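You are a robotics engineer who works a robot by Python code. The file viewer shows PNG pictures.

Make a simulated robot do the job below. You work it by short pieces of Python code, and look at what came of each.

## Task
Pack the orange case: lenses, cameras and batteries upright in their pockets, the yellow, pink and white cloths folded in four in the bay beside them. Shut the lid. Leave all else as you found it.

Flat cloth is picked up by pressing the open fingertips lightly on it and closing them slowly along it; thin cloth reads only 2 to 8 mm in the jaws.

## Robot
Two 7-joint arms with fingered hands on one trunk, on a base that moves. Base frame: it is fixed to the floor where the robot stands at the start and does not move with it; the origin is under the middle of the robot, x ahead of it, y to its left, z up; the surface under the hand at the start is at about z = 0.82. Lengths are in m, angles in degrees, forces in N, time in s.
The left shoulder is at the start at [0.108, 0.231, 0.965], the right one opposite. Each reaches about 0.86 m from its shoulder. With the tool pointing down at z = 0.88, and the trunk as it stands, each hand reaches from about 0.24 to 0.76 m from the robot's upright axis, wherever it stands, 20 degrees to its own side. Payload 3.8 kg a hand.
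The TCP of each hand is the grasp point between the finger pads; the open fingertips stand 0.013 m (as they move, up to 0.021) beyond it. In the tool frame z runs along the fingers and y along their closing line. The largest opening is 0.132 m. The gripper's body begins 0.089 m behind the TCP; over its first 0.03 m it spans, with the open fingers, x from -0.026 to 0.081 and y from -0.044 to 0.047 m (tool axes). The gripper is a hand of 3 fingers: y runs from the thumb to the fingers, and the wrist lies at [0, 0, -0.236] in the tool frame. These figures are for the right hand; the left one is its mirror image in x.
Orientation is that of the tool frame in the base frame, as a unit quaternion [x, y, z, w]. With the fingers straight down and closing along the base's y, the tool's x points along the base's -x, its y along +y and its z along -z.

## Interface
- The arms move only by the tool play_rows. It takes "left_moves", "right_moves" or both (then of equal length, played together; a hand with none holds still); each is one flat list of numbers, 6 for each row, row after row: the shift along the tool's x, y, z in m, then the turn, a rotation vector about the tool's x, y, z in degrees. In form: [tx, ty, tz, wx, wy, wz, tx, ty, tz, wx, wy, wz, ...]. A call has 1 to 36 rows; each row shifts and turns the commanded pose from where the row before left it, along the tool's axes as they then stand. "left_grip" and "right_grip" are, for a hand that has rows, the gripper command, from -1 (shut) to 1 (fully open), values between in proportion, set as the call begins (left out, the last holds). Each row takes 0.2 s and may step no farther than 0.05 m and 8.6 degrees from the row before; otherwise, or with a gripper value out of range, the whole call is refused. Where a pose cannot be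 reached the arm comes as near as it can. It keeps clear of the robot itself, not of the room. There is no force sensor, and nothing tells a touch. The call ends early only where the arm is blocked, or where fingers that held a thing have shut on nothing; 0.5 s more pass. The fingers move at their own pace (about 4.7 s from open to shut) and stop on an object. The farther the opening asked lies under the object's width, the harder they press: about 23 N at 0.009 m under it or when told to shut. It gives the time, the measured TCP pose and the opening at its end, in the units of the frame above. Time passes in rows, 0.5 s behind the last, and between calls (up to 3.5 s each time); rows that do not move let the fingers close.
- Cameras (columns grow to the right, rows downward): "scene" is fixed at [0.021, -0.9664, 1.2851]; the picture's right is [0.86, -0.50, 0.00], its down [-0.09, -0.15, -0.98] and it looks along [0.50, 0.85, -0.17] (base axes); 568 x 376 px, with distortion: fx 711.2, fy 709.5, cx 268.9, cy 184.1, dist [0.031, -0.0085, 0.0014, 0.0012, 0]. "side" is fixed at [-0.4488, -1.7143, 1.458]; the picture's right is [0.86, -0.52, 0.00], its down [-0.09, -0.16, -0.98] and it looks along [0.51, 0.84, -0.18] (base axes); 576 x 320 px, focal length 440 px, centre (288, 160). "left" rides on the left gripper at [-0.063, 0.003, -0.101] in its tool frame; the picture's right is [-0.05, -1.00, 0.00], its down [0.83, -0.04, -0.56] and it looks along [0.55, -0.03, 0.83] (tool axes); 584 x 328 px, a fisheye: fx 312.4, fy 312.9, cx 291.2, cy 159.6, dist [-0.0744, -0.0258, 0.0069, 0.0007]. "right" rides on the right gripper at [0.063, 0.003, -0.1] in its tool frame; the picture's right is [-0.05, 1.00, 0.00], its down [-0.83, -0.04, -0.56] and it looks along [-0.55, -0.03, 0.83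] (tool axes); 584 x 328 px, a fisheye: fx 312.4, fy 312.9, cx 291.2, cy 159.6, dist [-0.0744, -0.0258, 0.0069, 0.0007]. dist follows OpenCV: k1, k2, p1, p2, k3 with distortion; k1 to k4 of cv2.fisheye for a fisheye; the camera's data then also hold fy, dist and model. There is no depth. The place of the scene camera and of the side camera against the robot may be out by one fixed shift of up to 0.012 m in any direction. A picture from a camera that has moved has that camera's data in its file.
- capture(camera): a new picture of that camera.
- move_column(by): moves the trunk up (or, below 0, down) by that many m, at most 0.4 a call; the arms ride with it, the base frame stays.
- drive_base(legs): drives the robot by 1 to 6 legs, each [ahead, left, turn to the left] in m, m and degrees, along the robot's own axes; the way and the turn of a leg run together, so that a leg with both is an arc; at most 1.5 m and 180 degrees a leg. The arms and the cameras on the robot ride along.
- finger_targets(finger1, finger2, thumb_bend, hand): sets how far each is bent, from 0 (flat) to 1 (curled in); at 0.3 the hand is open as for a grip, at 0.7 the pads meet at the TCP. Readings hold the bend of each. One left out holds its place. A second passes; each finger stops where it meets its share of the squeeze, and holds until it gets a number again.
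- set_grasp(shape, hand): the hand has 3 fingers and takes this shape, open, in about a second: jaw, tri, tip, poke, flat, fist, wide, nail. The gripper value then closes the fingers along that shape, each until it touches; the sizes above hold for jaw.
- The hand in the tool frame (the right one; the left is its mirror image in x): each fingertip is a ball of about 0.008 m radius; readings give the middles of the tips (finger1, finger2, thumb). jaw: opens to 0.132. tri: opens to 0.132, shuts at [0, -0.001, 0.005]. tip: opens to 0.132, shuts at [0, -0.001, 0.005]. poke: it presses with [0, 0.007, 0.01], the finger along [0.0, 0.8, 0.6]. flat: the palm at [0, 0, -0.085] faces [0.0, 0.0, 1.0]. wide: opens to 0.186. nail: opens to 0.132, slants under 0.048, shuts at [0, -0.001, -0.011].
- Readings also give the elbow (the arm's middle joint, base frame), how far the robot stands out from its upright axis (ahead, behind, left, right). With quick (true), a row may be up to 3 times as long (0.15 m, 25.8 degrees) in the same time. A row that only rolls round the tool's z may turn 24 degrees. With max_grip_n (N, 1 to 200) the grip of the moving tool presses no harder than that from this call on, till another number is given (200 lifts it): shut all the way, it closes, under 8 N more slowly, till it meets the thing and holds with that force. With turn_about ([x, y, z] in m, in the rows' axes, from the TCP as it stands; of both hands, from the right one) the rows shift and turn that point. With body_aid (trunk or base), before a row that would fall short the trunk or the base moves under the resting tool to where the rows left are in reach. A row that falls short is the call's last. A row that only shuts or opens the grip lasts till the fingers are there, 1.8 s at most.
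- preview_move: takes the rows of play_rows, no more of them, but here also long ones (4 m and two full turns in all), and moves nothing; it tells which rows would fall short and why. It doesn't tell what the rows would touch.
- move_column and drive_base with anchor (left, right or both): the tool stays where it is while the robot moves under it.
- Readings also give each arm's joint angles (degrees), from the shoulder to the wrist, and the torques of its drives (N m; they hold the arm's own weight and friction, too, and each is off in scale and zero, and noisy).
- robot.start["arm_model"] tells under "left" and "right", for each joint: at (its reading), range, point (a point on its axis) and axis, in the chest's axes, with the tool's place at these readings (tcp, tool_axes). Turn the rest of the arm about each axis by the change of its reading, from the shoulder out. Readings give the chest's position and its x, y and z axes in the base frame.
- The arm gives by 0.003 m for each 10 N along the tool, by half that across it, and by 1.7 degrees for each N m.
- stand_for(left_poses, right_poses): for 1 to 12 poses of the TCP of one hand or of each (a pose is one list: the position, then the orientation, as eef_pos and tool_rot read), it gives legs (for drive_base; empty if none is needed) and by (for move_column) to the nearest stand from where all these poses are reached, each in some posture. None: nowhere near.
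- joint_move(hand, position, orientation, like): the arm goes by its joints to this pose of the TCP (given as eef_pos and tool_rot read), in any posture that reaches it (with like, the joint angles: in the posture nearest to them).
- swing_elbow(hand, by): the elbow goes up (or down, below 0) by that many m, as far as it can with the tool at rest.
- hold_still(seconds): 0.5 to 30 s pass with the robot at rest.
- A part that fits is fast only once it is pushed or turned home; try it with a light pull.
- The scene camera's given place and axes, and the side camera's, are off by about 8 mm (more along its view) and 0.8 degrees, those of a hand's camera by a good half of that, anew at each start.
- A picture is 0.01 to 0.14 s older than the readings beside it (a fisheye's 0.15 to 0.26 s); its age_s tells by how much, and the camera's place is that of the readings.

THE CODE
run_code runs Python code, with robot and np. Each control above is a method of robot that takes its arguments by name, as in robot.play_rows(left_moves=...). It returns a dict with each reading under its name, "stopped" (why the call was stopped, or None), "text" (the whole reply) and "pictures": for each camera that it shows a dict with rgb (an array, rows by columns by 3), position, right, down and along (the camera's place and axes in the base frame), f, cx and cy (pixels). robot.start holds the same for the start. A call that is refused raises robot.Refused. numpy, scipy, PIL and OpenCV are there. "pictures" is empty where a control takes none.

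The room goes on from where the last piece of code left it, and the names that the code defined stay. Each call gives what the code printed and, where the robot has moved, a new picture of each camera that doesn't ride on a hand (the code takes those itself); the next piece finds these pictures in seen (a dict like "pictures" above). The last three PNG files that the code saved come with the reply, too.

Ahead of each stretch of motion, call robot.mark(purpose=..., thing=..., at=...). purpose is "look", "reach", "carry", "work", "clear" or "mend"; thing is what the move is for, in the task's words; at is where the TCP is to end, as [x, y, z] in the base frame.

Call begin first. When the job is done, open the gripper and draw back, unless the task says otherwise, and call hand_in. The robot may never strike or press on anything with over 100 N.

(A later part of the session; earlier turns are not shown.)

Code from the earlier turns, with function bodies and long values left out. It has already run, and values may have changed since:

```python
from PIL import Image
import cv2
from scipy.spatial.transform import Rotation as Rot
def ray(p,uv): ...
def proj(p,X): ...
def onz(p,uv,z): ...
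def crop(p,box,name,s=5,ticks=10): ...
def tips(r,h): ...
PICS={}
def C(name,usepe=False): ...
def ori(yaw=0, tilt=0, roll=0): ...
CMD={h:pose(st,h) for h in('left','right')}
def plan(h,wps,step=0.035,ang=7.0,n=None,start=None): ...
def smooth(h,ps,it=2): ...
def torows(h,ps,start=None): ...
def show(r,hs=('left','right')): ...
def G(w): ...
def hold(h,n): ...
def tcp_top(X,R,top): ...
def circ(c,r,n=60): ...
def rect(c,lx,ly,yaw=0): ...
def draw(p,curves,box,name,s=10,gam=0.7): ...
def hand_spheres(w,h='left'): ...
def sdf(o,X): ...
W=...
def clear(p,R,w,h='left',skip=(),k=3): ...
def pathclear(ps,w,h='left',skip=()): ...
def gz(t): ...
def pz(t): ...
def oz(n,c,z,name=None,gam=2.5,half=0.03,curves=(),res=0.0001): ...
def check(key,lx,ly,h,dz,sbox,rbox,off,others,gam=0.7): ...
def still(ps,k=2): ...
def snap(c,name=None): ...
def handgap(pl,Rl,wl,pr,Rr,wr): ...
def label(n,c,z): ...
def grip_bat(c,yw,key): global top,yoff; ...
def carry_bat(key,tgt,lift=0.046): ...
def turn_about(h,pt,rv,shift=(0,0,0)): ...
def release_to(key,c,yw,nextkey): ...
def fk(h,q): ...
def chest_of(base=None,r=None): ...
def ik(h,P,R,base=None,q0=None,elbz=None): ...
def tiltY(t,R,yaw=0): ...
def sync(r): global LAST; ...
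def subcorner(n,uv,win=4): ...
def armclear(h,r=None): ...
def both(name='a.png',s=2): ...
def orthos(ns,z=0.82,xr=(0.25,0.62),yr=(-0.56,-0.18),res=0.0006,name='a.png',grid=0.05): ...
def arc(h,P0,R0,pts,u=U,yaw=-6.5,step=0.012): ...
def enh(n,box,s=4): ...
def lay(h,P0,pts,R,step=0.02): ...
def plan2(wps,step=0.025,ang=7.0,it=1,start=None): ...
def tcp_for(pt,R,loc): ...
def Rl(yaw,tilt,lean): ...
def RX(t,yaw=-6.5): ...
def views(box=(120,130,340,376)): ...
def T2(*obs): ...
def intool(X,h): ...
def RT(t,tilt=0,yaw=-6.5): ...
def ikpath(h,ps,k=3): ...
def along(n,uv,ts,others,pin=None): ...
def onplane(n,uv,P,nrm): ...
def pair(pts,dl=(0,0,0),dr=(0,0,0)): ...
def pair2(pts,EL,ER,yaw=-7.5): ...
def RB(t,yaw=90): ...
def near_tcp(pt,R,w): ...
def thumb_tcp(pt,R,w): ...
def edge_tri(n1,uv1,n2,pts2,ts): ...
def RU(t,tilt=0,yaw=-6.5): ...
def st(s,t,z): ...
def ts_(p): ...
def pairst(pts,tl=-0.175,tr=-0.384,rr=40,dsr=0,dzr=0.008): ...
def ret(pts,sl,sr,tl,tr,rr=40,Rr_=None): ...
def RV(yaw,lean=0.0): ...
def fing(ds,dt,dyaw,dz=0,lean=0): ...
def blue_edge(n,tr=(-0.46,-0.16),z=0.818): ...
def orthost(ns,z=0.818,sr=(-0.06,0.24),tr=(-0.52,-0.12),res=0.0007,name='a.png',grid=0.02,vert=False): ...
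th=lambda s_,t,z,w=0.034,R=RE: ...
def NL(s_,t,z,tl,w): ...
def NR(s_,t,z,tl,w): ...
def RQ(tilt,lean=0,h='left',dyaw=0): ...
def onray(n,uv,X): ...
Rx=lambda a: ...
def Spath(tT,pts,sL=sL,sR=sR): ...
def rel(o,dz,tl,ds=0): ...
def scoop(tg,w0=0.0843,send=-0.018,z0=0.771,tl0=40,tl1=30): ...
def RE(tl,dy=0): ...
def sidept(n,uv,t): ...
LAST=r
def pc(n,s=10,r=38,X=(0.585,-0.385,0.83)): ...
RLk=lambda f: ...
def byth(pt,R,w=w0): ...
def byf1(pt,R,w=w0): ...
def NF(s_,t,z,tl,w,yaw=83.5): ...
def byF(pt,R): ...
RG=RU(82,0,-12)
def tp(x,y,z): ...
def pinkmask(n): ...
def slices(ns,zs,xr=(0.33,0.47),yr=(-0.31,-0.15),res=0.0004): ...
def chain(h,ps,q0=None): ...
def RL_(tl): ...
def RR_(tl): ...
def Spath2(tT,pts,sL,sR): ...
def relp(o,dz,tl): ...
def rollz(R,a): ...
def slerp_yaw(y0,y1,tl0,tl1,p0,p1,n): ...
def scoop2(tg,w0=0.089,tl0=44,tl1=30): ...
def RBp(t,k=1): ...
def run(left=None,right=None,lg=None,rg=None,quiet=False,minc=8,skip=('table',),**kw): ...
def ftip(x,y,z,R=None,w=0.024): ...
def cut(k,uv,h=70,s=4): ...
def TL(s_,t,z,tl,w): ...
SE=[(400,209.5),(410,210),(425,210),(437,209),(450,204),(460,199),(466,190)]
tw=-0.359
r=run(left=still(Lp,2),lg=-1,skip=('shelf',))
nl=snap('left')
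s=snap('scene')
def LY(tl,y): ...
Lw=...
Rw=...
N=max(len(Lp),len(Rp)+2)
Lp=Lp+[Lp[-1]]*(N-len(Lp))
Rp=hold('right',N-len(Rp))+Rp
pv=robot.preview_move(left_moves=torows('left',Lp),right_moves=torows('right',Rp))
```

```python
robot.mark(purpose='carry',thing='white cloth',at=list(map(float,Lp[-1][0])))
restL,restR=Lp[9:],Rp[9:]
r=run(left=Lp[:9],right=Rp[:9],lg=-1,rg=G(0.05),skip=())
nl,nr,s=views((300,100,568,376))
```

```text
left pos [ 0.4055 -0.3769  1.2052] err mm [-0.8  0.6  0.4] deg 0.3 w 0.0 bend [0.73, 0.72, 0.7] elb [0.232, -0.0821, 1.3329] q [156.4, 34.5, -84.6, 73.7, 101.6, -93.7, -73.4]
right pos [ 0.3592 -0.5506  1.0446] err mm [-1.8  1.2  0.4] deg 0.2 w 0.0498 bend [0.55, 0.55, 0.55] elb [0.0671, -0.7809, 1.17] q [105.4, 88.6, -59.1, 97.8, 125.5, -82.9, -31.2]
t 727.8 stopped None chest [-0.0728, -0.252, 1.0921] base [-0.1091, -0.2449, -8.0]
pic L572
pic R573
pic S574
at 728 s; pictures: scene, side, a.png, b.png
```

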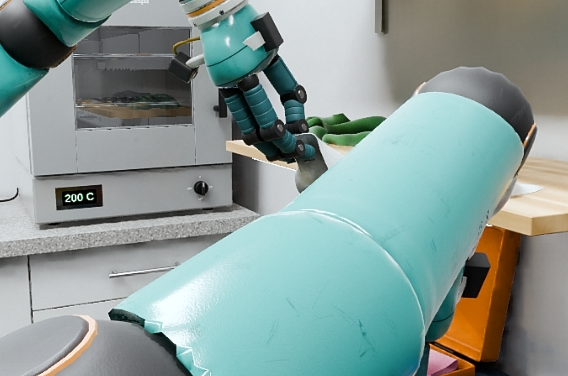

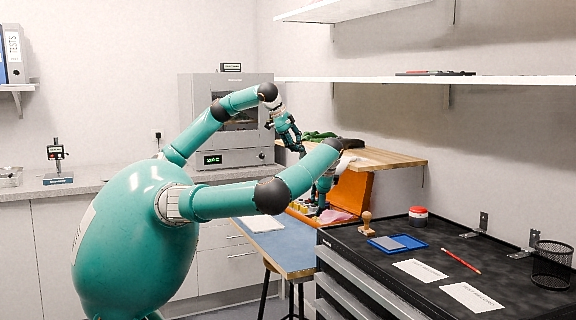

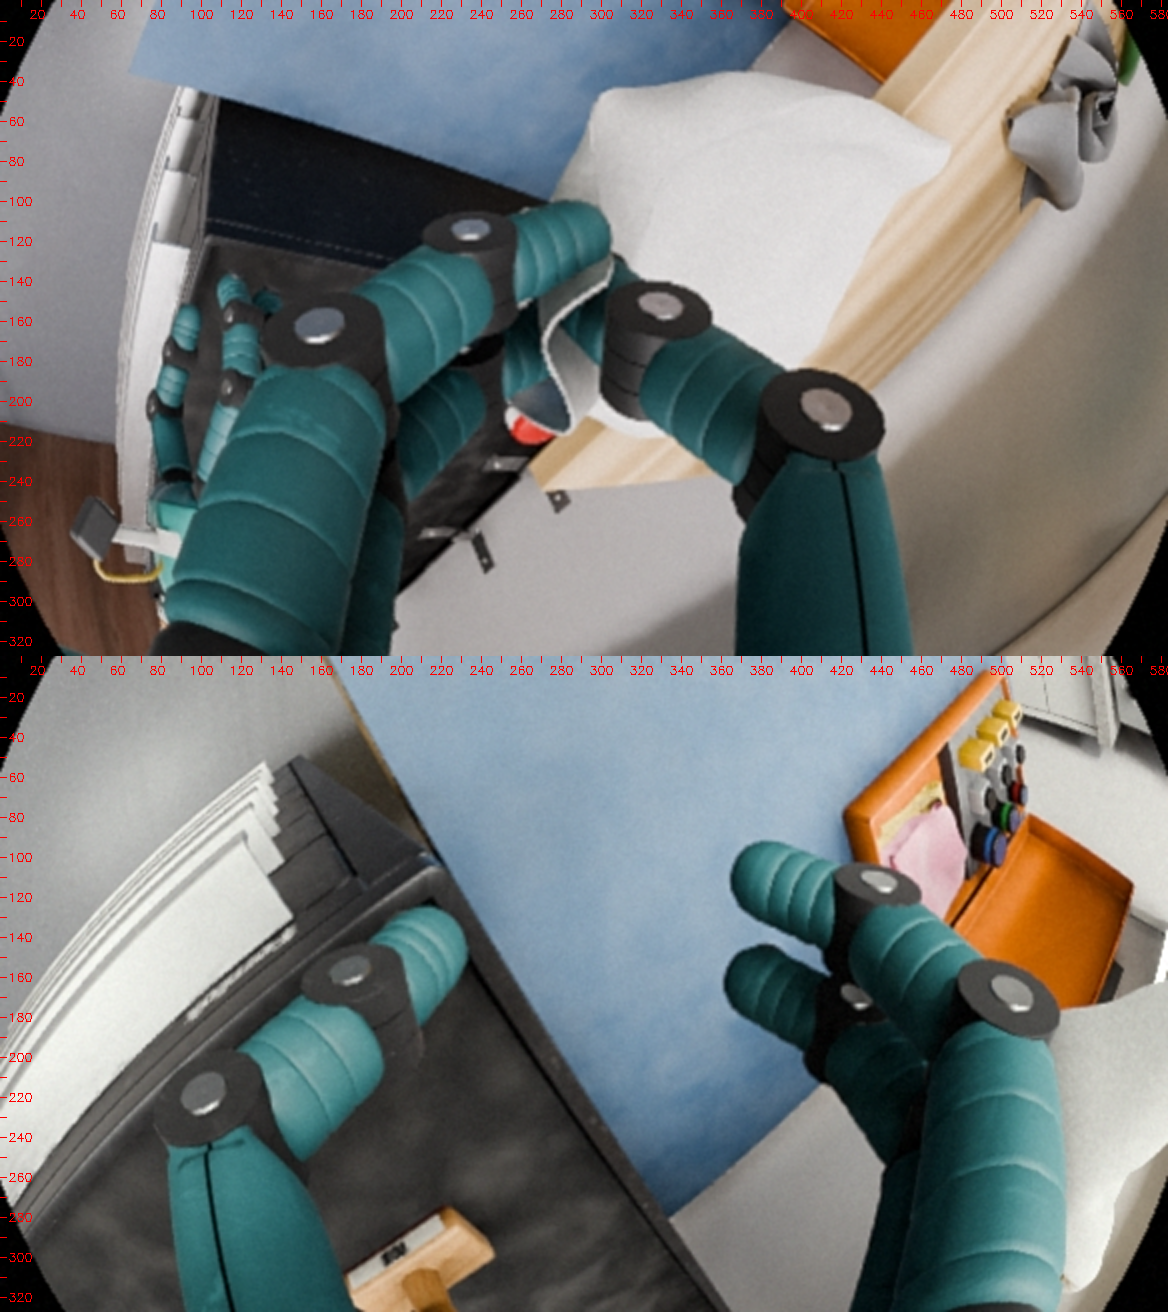

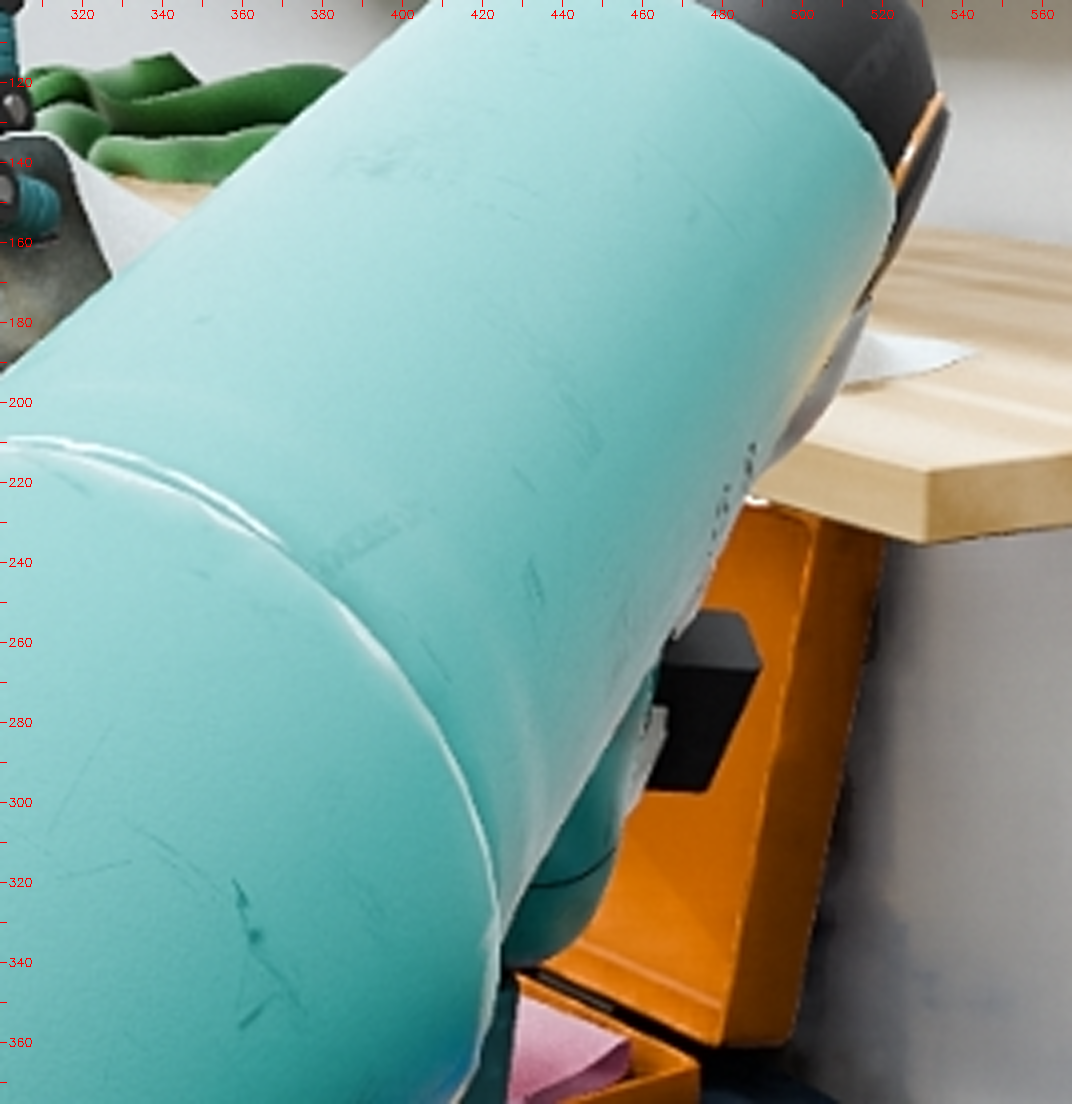

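```python
d=snap('side')
Image.fromarray(enh(d,(270,110,390,220),9)).save('b.png')
Image.fromarray(np.hstack([enh('R573',(484,150,584,328),5),cv2.resize(enh('L572',(240,20,500,260),4),(964,890))])).save('a.png')
print('R',ts_(onz(C('L572'),[(474,72)],1.156)[0]),'B',ts_(onz(C('S574'),[(543,188)],1.155)[0]))
for uv in [(535,316),(555,290),(560,262),(584,240),(530,176),(584,163)]:
    o,dd=ray(C('R573'),[uv]); print(uv,[ts_(o+dd[0]*t).round(3).tolist() for t in (0.12,0.16,0.2,0.24,0.28)])
print(ts_(CMD['left'][0]))
```

```text
pic D575
R [ 0.3117 -0.2236  1.156 ] B [ 0.3713 -0.394   1.155 ]
(535, 316) [[0.137, -0.487, 1.149], [0.174, -0.471, 1.153], [0.21, -0.455, 1.157], [0.247, -0.439, 1.161], [0.283, -0.423, 1.165]]
(555, 290) [[0.132, -0.476, 1.15], [0.167, -0.457, 1.155], [0.202, -0.438, 1.159], [0.236, -0.418, 1.164], [0.271, -0.399, 1.169]]
(560, 262) [[0.128, -0.468, 1.145], [0.161, -0.446, 1.148], [0.194, -0.424, 1.151], [0.228, -0.402, 1.154], [0.261, -0.38, 1.157]]
(584, 240) [[0.12, -0.459, 1.152], [0.151, -0.434, 1.157], [0.182, -0.409, 1.163], [0.213, -0.384, 1.168], [0.244, -0.359, 1.173]]
(530, 176) [[0.113, -0.453, 1.114], [0.142, -0.426, 1.107], [0.171, -0.399, 1.1], [0.199, -0.372, 1.092], [0.228, -0.345, 1.085]]
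(584, 163) [[0.104, -0.442, 1.138], [0.13, -0.411, 1.139], [0.155, -0.38, 1.139], [0.181, -0.349, 1.14], [0.206, -0.318, 1.14]]
[ 0.1162 -0.3291  1.2048]
at 729 s; pictures: b.png, a.png
```

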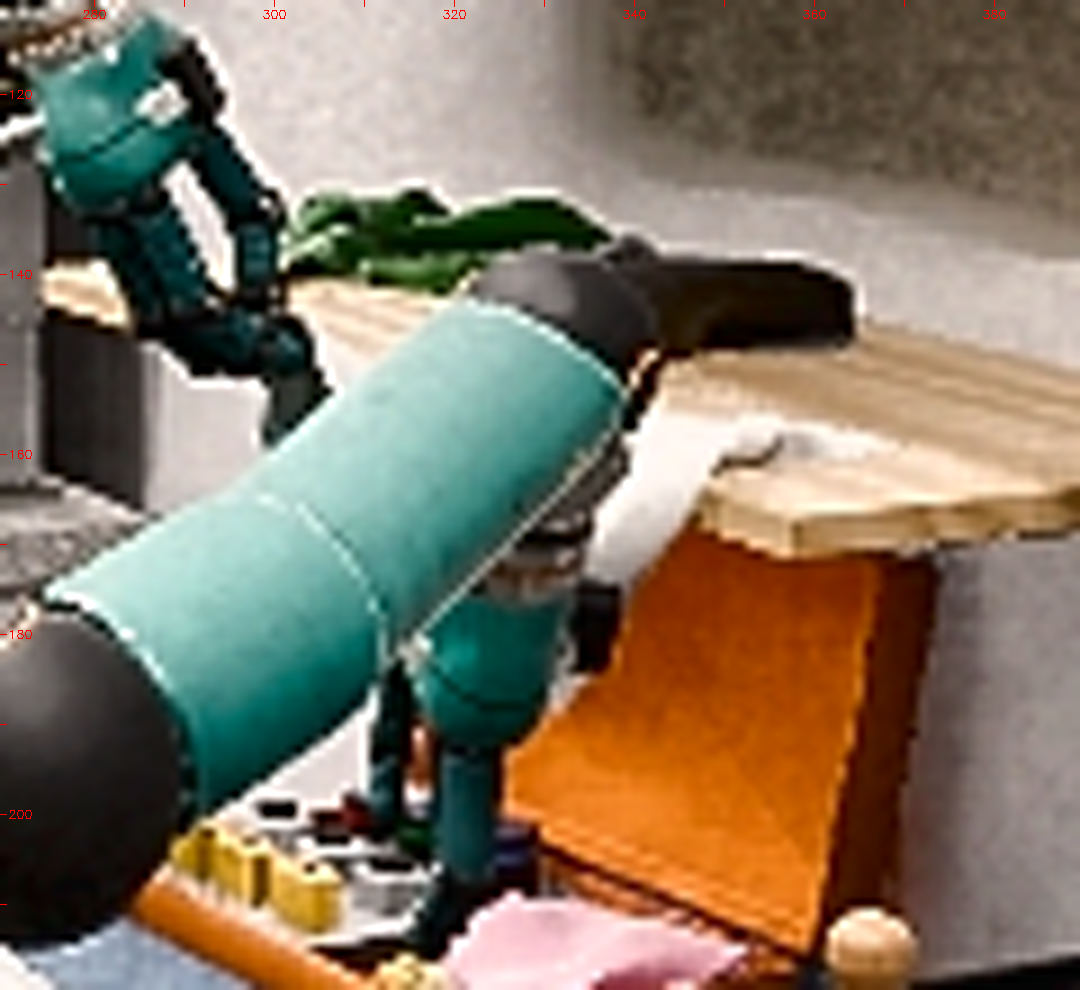

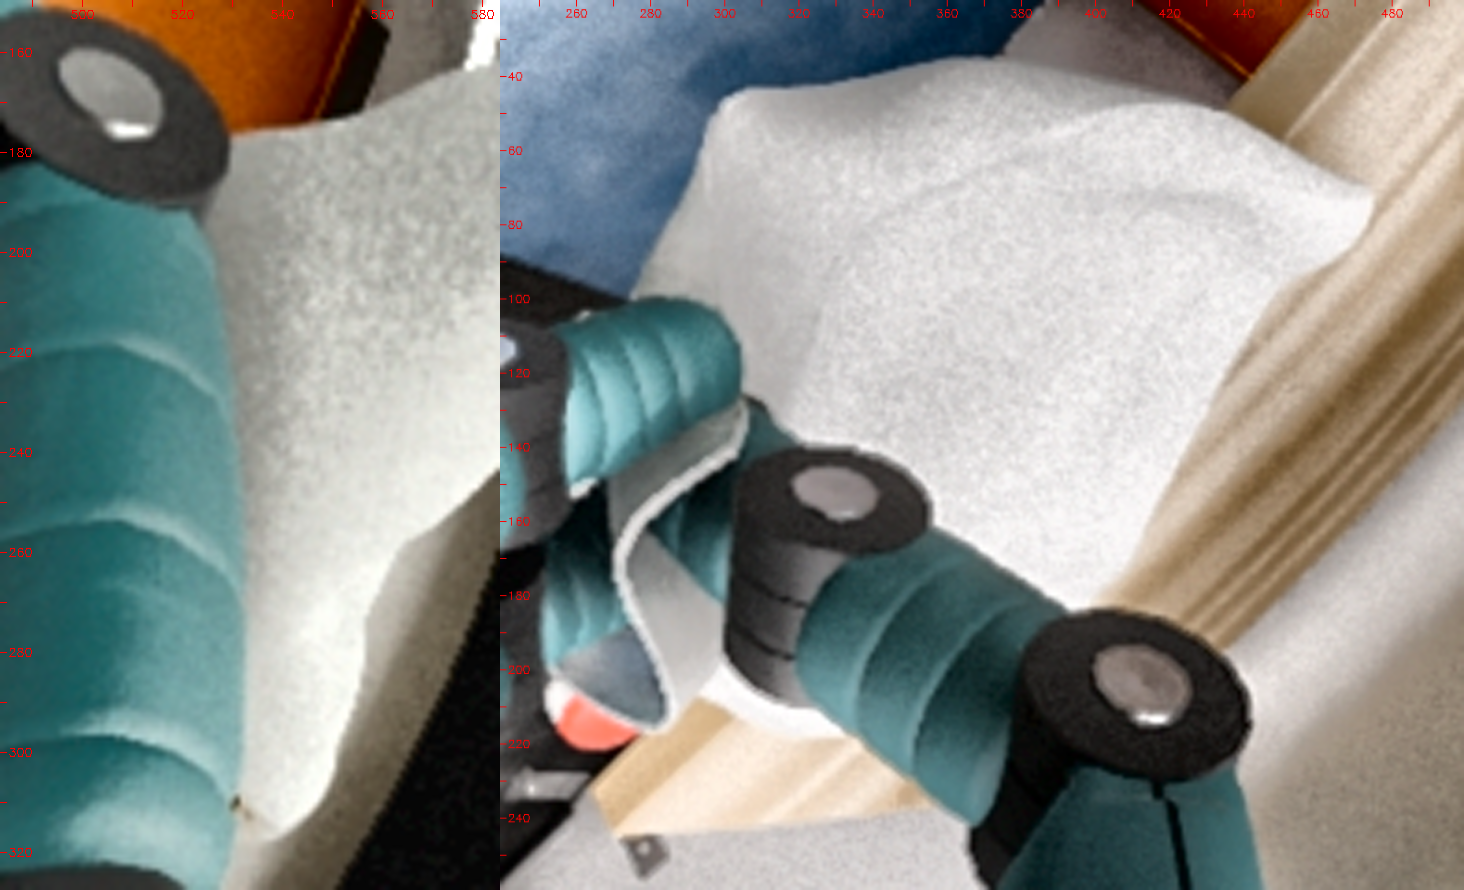

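```python
Rp=plan('right',[(st(0.105,-0.51,1.045),RU(66,3,-8),0.02)],ang=7.8)
print(len(Rp),pathclear(Rp,0.05,'right'),ikpath('right',Rp))
pv=robot.preview_move(right_moves=torows('right',Rp)); print(pv['text'][:100])
robot.mark(purpose='reach',thing='white cloth second corner',at=list(map(float,Rp[-1][0])))
r=run(right=still(Rp,2),skip=(),minc=20)
nl,nr,s=views((280,100,568,376))
d=snap('side'); Image.fromarray(enh(d,(270,110,390,220),9)).save('c.png')
```

```text
10 [('stamp', 45.5), ('chest', 56.0), ('shelf', 109.9), ('table', 206.4)] [(2, [102, 88, -61, 90, 136, -83, -21], 0.0, [0.071, -0.781, 1.16]), (5, [98, 88, -62, 86, 148, -80, -10], 0.0, [0.065, -0.786, 1.15]), (8, [93, 91, -64, 87, 160, -74, 1], 0.0, [0.049, -0.793, 1.144]), (9, [91, 92, -64, 88, 164, -71, 4], 0.0, [0.042, -0.796, 1.142])]
every row is in reach
right fingertips at the last pose, as now bent (base frame): [[0.407, -0.55, 1
right pos [ 0.3735 -0.555   1.0455] err mm [-1.2  1.   0.5] deg 0.2 w 0.0498 bend [0.55, 0.55, 0.55] elb [0.0412, -0.7971, 1.1418] q [90.5, 92.5, -63.0, 88.2, 164.0, -70.9, 4.1]
t 731.4 stopped None chest [-0.0725, -0.2519, 1.0918] base [-0.1091, -0.2449, -8.0]
pic L576
pic R577
pic S578
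pic D579
at 731 s; pictures: scene, side, a.png, b.png, c.png
```

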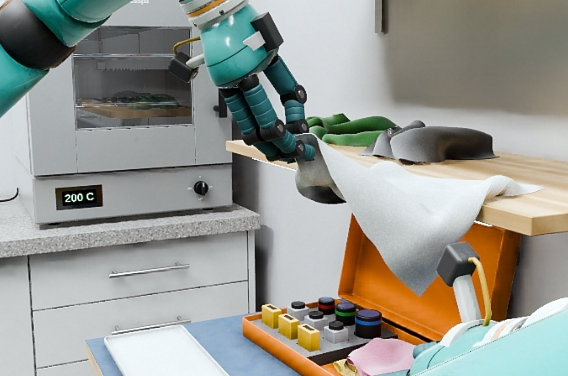

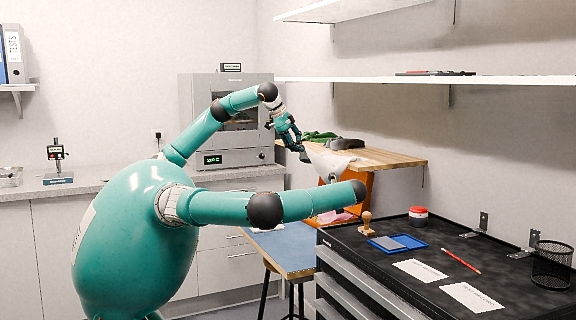

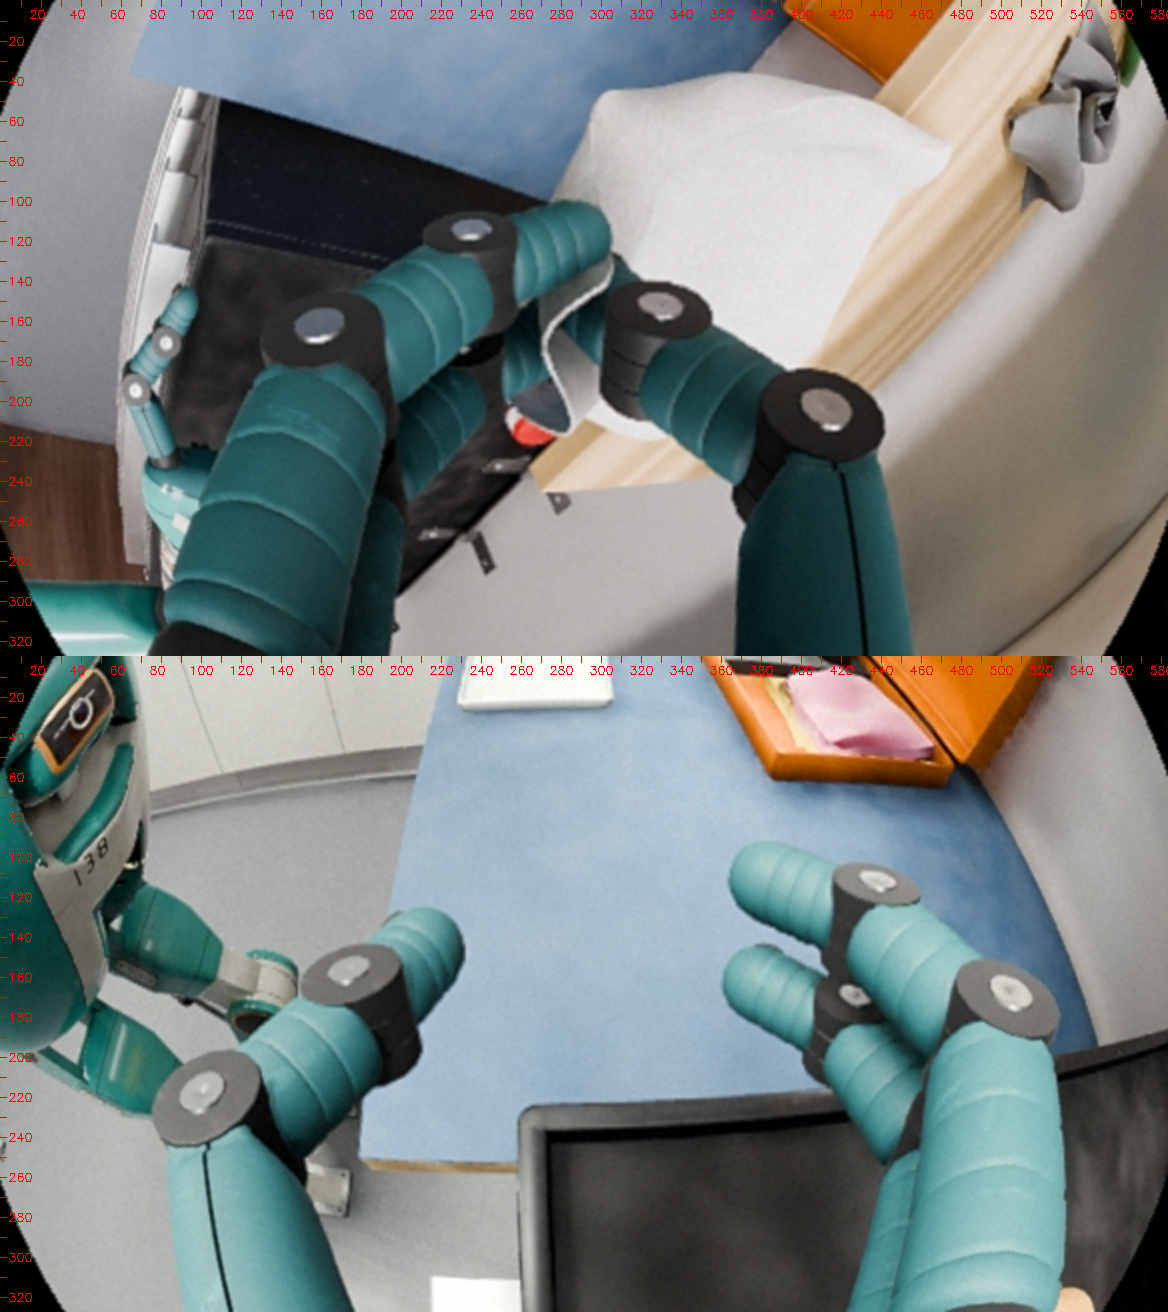

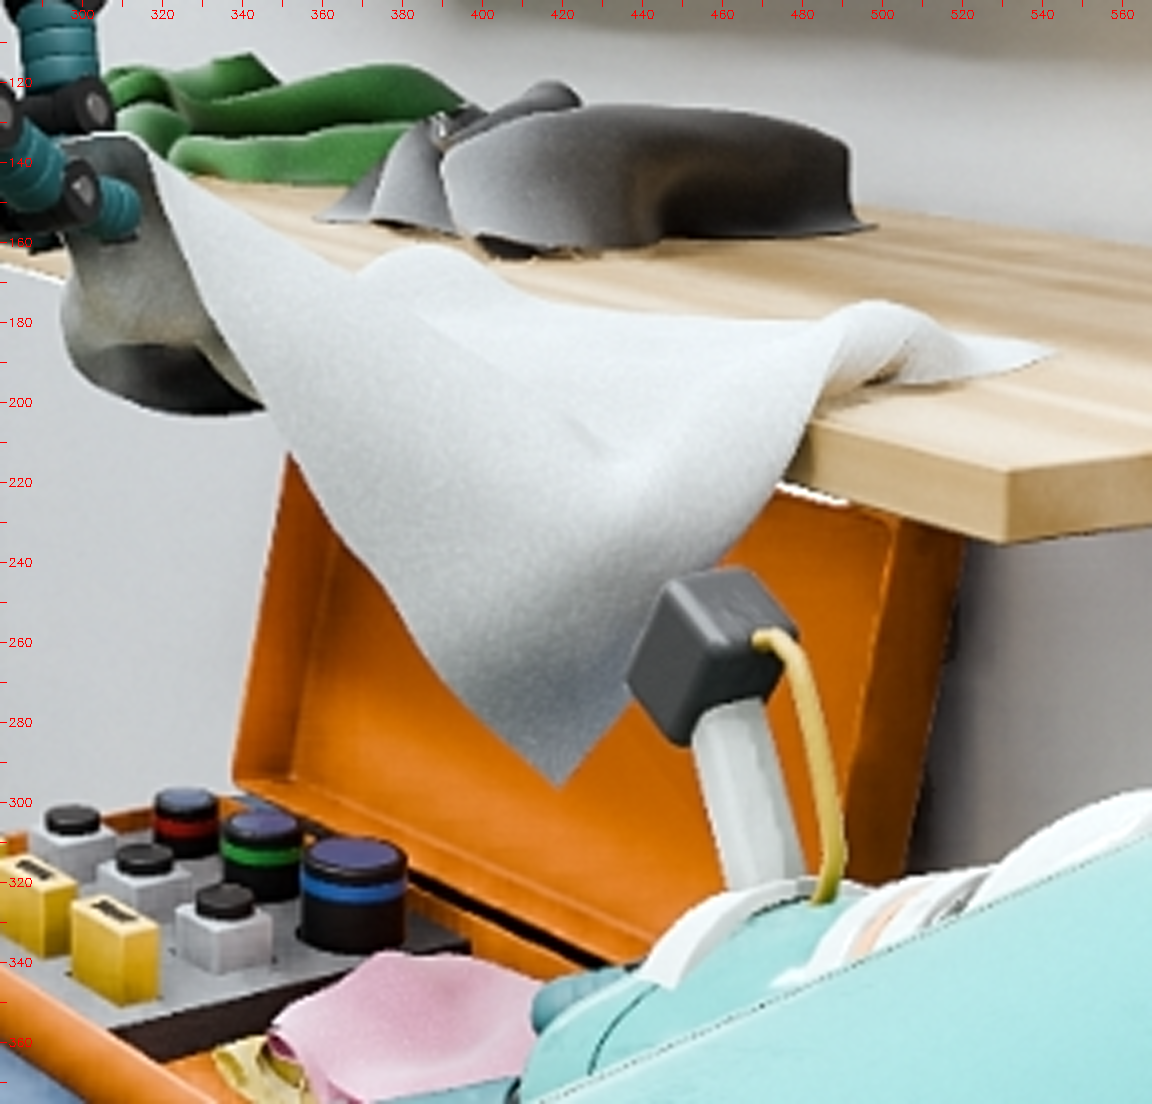

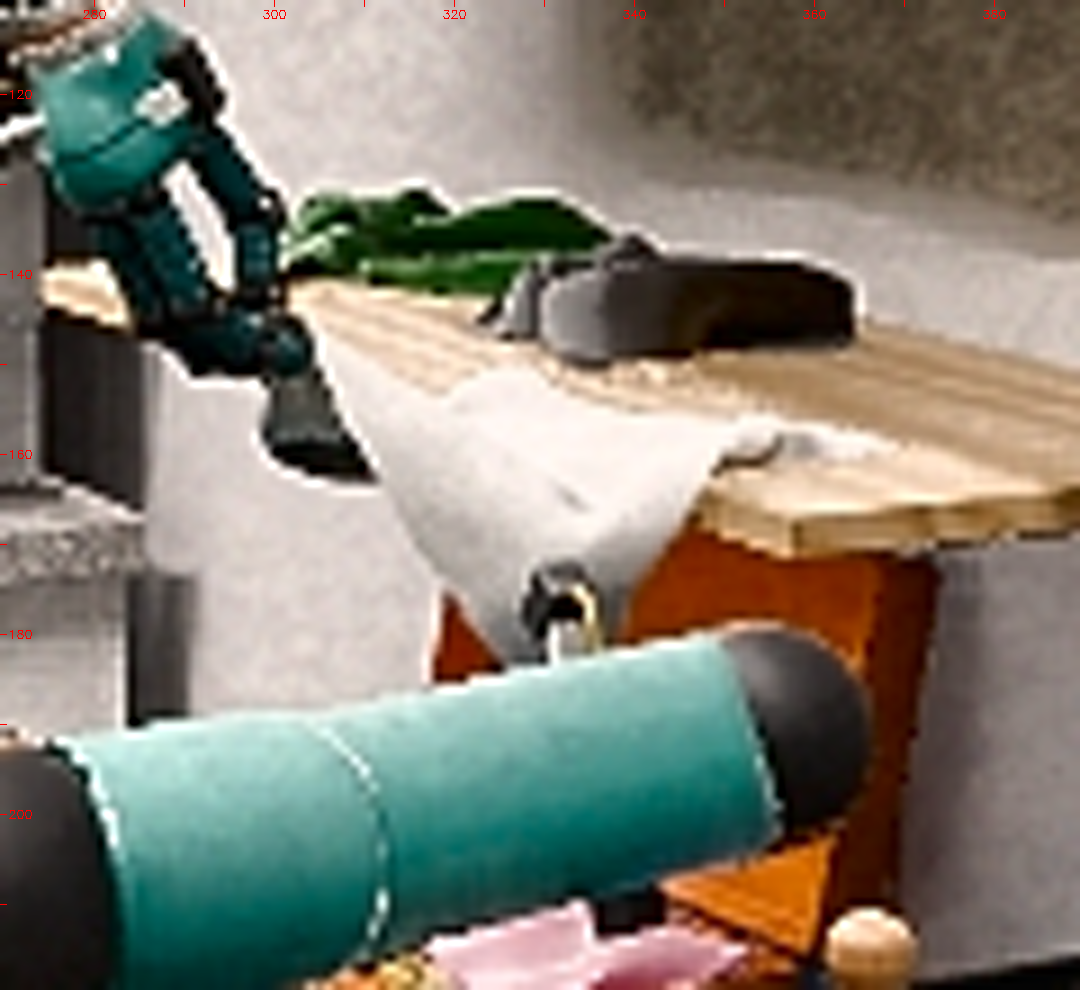

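```python
pin=CMD['left'][0]
o,dd=ray(C('S578'),[(419,297)])
for t in (0.62,0.64,0.66,0.68,0.70,0.72,0.74):
    X=o+dd[0]*t; print(t,ts_(X),'d',round(float(np.linalg.norm(X-pin)),3),'R573',proj(C('R573'),X).round(0),'R577',proj(C('R577'),X).round(0),'L576',proj(C('L576'),X).round(0),'D',proj(C('D579'),X).round(1))
def RS(yaw,tl):  # right hand pointing along +s turned by yaw, camera up
    return RU(tl,0,-6.5-90+yaw)
print(RS(0,90).apply([0,0,1]),RS(0,90).apply([1,0,0]))
for yaw in (0,15,30,45):
    for tl in (90,100):
        print(yaw,tl,ik('right',st(0.175,-0.43,1.09),RS(yaw,tl),q0=[80,80,-60,130,100,-10,60]))
```

```text
0.62 [ 0.1517 -0.4785  1.0921] d 0.19 R573 [[453. 251.]] R577 [[423.   4.]] L576 [[170. 183.]] D [[328.  186.3]]
0.64 [ 0.1631 -0.4633  1.0859] d 0.185 R573 [[462. 235.]] R577 [[430.   3.]] L576 [[185. 169.]] D [[328.6 186.7]]
0.66 [ 0.1746 -0.4481  1.0797] d 0.182 R573 [[469. 222.]] R577 [[435.   1.]] L576 [[200. 155.]] D [[329.3 187.2]]
0.68 [ 0.186  -0.4329  1.0734] d 0.181 R573 [[474. 211.]] R577 [[438.   1.]] L576 [[216. 141.]] D [[329.9 187.6]]
0.7 [ 0.1974 -0.4177  1.0672] d 0.183 R573 [[478. 202.]] R577 [[441.  -0.]] L576 [[232. 128.]] D [[330.5 188. ]]
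0.72 [ 0.2088 -0.4025  1.061 ] d 0.186 R573 [[482. 194.]] R577 [[444.  -1.]] L576 [[247. 114.]] D [[331.1 188.4]]
0.74 [ 0.2203 -0.3873  1.0548] d 0.192 R573 [[484. 188.]] R577 [[446.  -1.]] L576 [[262. 102.]] D [[331.7 188.8]]
[ 0.9936 -0.1132 -0.    ] [0. 0. 1.]
0 90 (array([ 55.,  -9.,   4., 136., 164.,  72., -95.]), 2.0, array([ 0.101, -0.426,  0.817]))
0 100 (array([ 81.,  66., -57., 136., 161.,  85.,  -3.]), 0.0, array([ 0.135, -0.744,  1.033]))
15 90 (array([ 158.,   72., -147.,  136.,  164.,   66.,   50.]), 0.9, array([ 0.099, -0.702,  1.293]))
15 100 (array([ 83.,  80., -63., 136., 158.,  62.,  13.]), 0.0, array([ 0.086, -0.782,  1.087]))
30 90 (array([100.,  94., -78., 132., 162.,  32.,  25.]), 0.0, array([ 0.04 , -0.794,  1.156]))
30 100 (array([ 83.,  89., -66., 130., 142.,  38.,  35.]), 0.0, array([ 0.048, -0.797,  1.114]))
45 90 (array([ 78.,  93., -54., 121., 113.,   8.,  71.]), 0.0, array([ 0.026, -0.803,  1.125]))
45 100 (array([ 70.,  89., -51., 120.,  98.,  19.,  80.]), 0.0, array([ 0.032, -0.803,  1.096]))
at 731 s; pictures: none, as the robot has not moved
```

```python
SE=[(316,135),(323,153),(330,175),(345,200),(363,232),(374,245),(388,267),(405,284),(419,297)]
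for uv in [(584,162),(570,166),(556,172),(544,175),(531,176)]:
    X=edge_tri('R573',uv,'S578',SE,np.arange(0.08,0.35,0.001)); print('   ',ts_(X))
Image.fromarray(np.hstack([enh('R577',(400,0,480,50),10),cv2.resize(enh('L576',(160,90,300,200),5),(636,500))])).save('a.png')
```

```text
(584, 162) [ 0.4295 -0.441   1.139 ] px 0.1 [358. 223.]
    [ 0.1465 -0.3895  1.139 ]
(570, 166) [ 0.4338 -0.4458  1.1286] px 0.0 [365. 234.]
    [ 0.1513 -0.3938  1.1286]
(556, 172) [ 0.4404 -0.4498  1.1191] px 0.1 [373. 244.]
    [ 0.1583 -0.3971  1.1191]
(544, 175) [ 0.4453 -0.4526  1.1106] px 0.1 [378. 252.]
    [ 0.1635 -0.3993  1.1106]
(531, 176) [ 0.4532 -0.4522  1.1002] px 0.1 [384. 262.]
    [ 0.1712 -0.398   1.1002]
at 731 s; pictures: a.png
```

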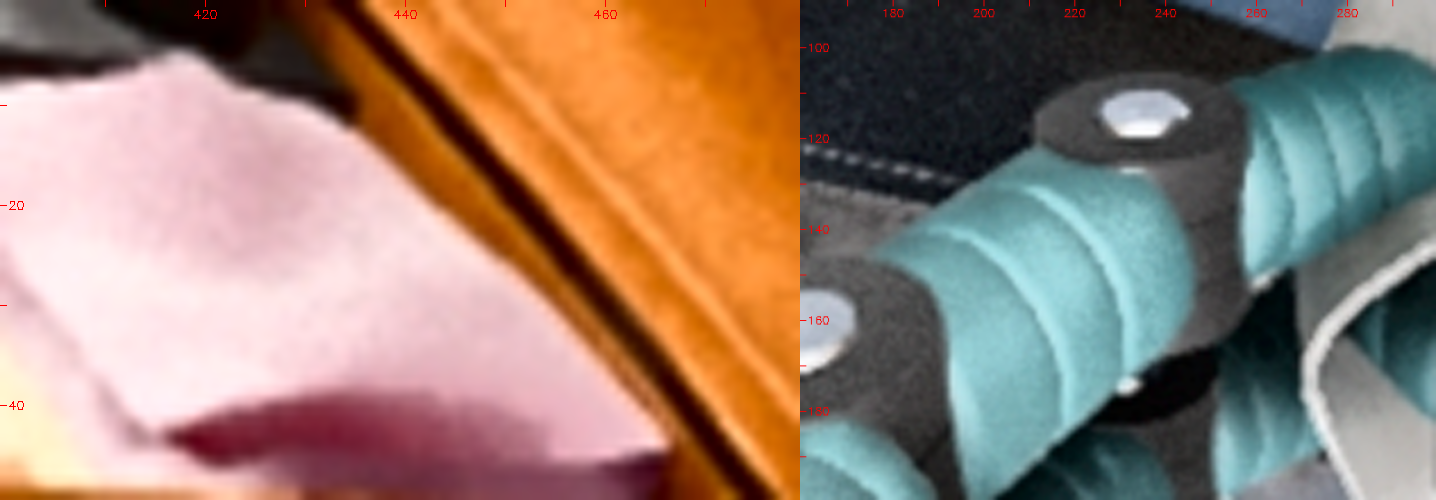

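```python
W['stamp'],W['chest']
print(W['stamp'],W['chest'])
pinQ=st(0.204,-0.402,1.091)
for yaw,tl in ((25,98),(18,100),(32,96)):
    Rg=RS(yaw,tl); pg=pinQ-Rg.apply([0,0,0.005]); pre=pg-Rg.apply([0.004,0,0.045])
    Rp=plan('right',[(st(0.135,-0.46,1.062),RS((yaw+88)/2,(tl+66)/2),0.02),(pre,Rg,0.02)],ang=7.5); Rp=smooth('right',Rp,1)
    Rq=plan('right',[(pg,Rg,0.015)],start=Rp[-1])
    print(yaw,tl,len(Rp),pathclear(Rp+Rq,0.05,'right'),round(min(handgap(*CMD['left'],0,*b,0.05) for b in Rp+Rq),3))
    for x in ikpath('right',Rp+Rq,3): print('   ',x)
    pv=robot.preview_move(right_moves=torows('right',Rp+Rq)); print(pv['text'][:300])
```

```text
{'c': (0.47, -0.68), 'r': 0.03, 'z': (0.96, 1.04)} {'c': (0.553, -0.93), 's': (0.47, 0.68), 'yaw': -7.5, 'z': (0.1, 0.963)}
25 98 10 [('shelf', 44.5), ('stamp', 48.9), ('chest', 56.9), ('table', 189.2)] 0.089
    (2, [60, 94, -32, 104, 164, -43, 13], 0.0, [0.0, -0.81, 1.112])
    (5, [48, 93, -22, 121, 164, -9, 16], 0.0, [-0.014, -0.814, 1.097])
    (8, [57, 85, -34, 133, 164, 30, 9], 0.0, [0.021, -0.805, 1.062])
    (11, [66, 77, -41, 132, 164, 42, 4], 0.0, [0.065, -0.787, 1.038])
    (13, [73, 76, -47, 128, 164, 42, 5], 0.0, [0.085, -0.779, 1.048])
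every row is in reach
right fingertips at the last pose, as now bent (base frame): [[0.493, -0.491, 1.104], [0.496, -0.49, 1.081], [0.472, -0.427, 1.092]]
18 100 12 [('shelf', 48.0), ('stamp', 48.4), ('chest', 57.8), ('table', 183.9)] 0.081
    (2, [61, 95, -33, 103, 164, -45, 12], 0.0, [0.0, -0.81, 1.115])
    (5, [46, 94, -21, 118, 164, -15, 18], 0.0, [-0.019, -0.814, 1.102])
    (8, [54, 90, -31, 132, 164, 21, 12], 0.0, [0.002, -0.811, 1.083])
    (11, [61, 71, -39, 137, 160, 55, -2], 0.0, [0.069, -0.778, 1.005])
    (14, [66, 68, -41, 131, 163, 53, -4], 0.0, [0.092, -0.765, 1.003])
    (15, [68, 67, -41, 129, 164, 52, -5], 0.0, [0.1, -0.761, 1.004])
every row is in reach
right fingertips at the last pose, as now bent (base frame): [[0.488, -0.492, 1.104], [0.492, -0.491, 1.08], [0.476, -0.426, 1.092]]
32 96 10 [('shelf', 41.4), ('stamp', 48.7), ('chest', 56.8), ('table', 194.9)] 0.098
    (2, [63, 94, -35, 102, 164, -46, 13], 0.0, [0.007, -0.809, 1.113])
    (5, [51, 93, -24, 117, 164, -16, 16], 0.0, [-0.008, -0.813, 1.096])
    (8, [54, 87, -30, 129, 164, 17, 12], 0.0, [0.01, -0.809, 1.071])
    (11, [66, 82, -41, 128, 164, 29, 9], 0.0, [0.05, -0.796, 1.06])
    (13, [73, 80, -47, 125, 164, 29, 10], 0.0, [0.071, -0.788, 1.067])
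every row is in reach
right fingertips at the last pose, as now bent (base frame): [[0.497, -0.489, 1.104], [0.499, -0.488, 1.08], [0.468, -0.428, 1.092]]
at 731 s; pictures: scene, side
```

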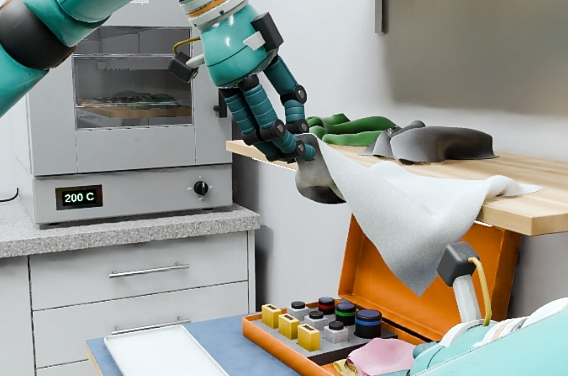

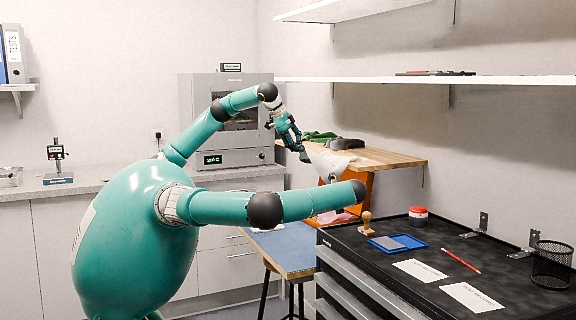

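```python
nl,nr,s=views((300,150,568,376))
d=snap('side')
Image.fromarray(crop(PICS[d],(200,60,480,320),None,4)).save('c.png')
show(LAST)
print(list(W.keys()))
```

```text
pic L580
pic R581
pic S582
pic D583
left pos [ 0.4063 -0.3771  1.205 ] err mm [0.  0.4 0.2] deg 0.3 w 0.0 bend [0.73, 0.72, 0.7] elb [0.232, -0.082, 1.332] q [156.4, 34.4, -84.6, 73.5, 101.6, -93.7, -73.7]
right pos [ 0.3735 -0.555   1.0455] err mm [-1.2  1.   0.5] deg 0.2 w 0.0498 bend [0.55, 0.55, 0.55] elb [0.0412, -0.7971, 1.1418] q [90.5, 92.5, -63.0, 88.2, 164.0, -70.9, 4.1]
t 731.4 stopped None chest [-0.0725, -0.2519, 1.0918] base [-0.1091, -0.2449, -8.0]
['table', 'foam', 'wallL', 'wallR', 'wallF', 'wallB', 'lidbot', 'lidtop', 'lidL', 'lidR', 'shelf', 'chest', 'stamp', 'upper', 'tray', 'items']
at 731 s; pictures: a.png, b.png, c.png
```

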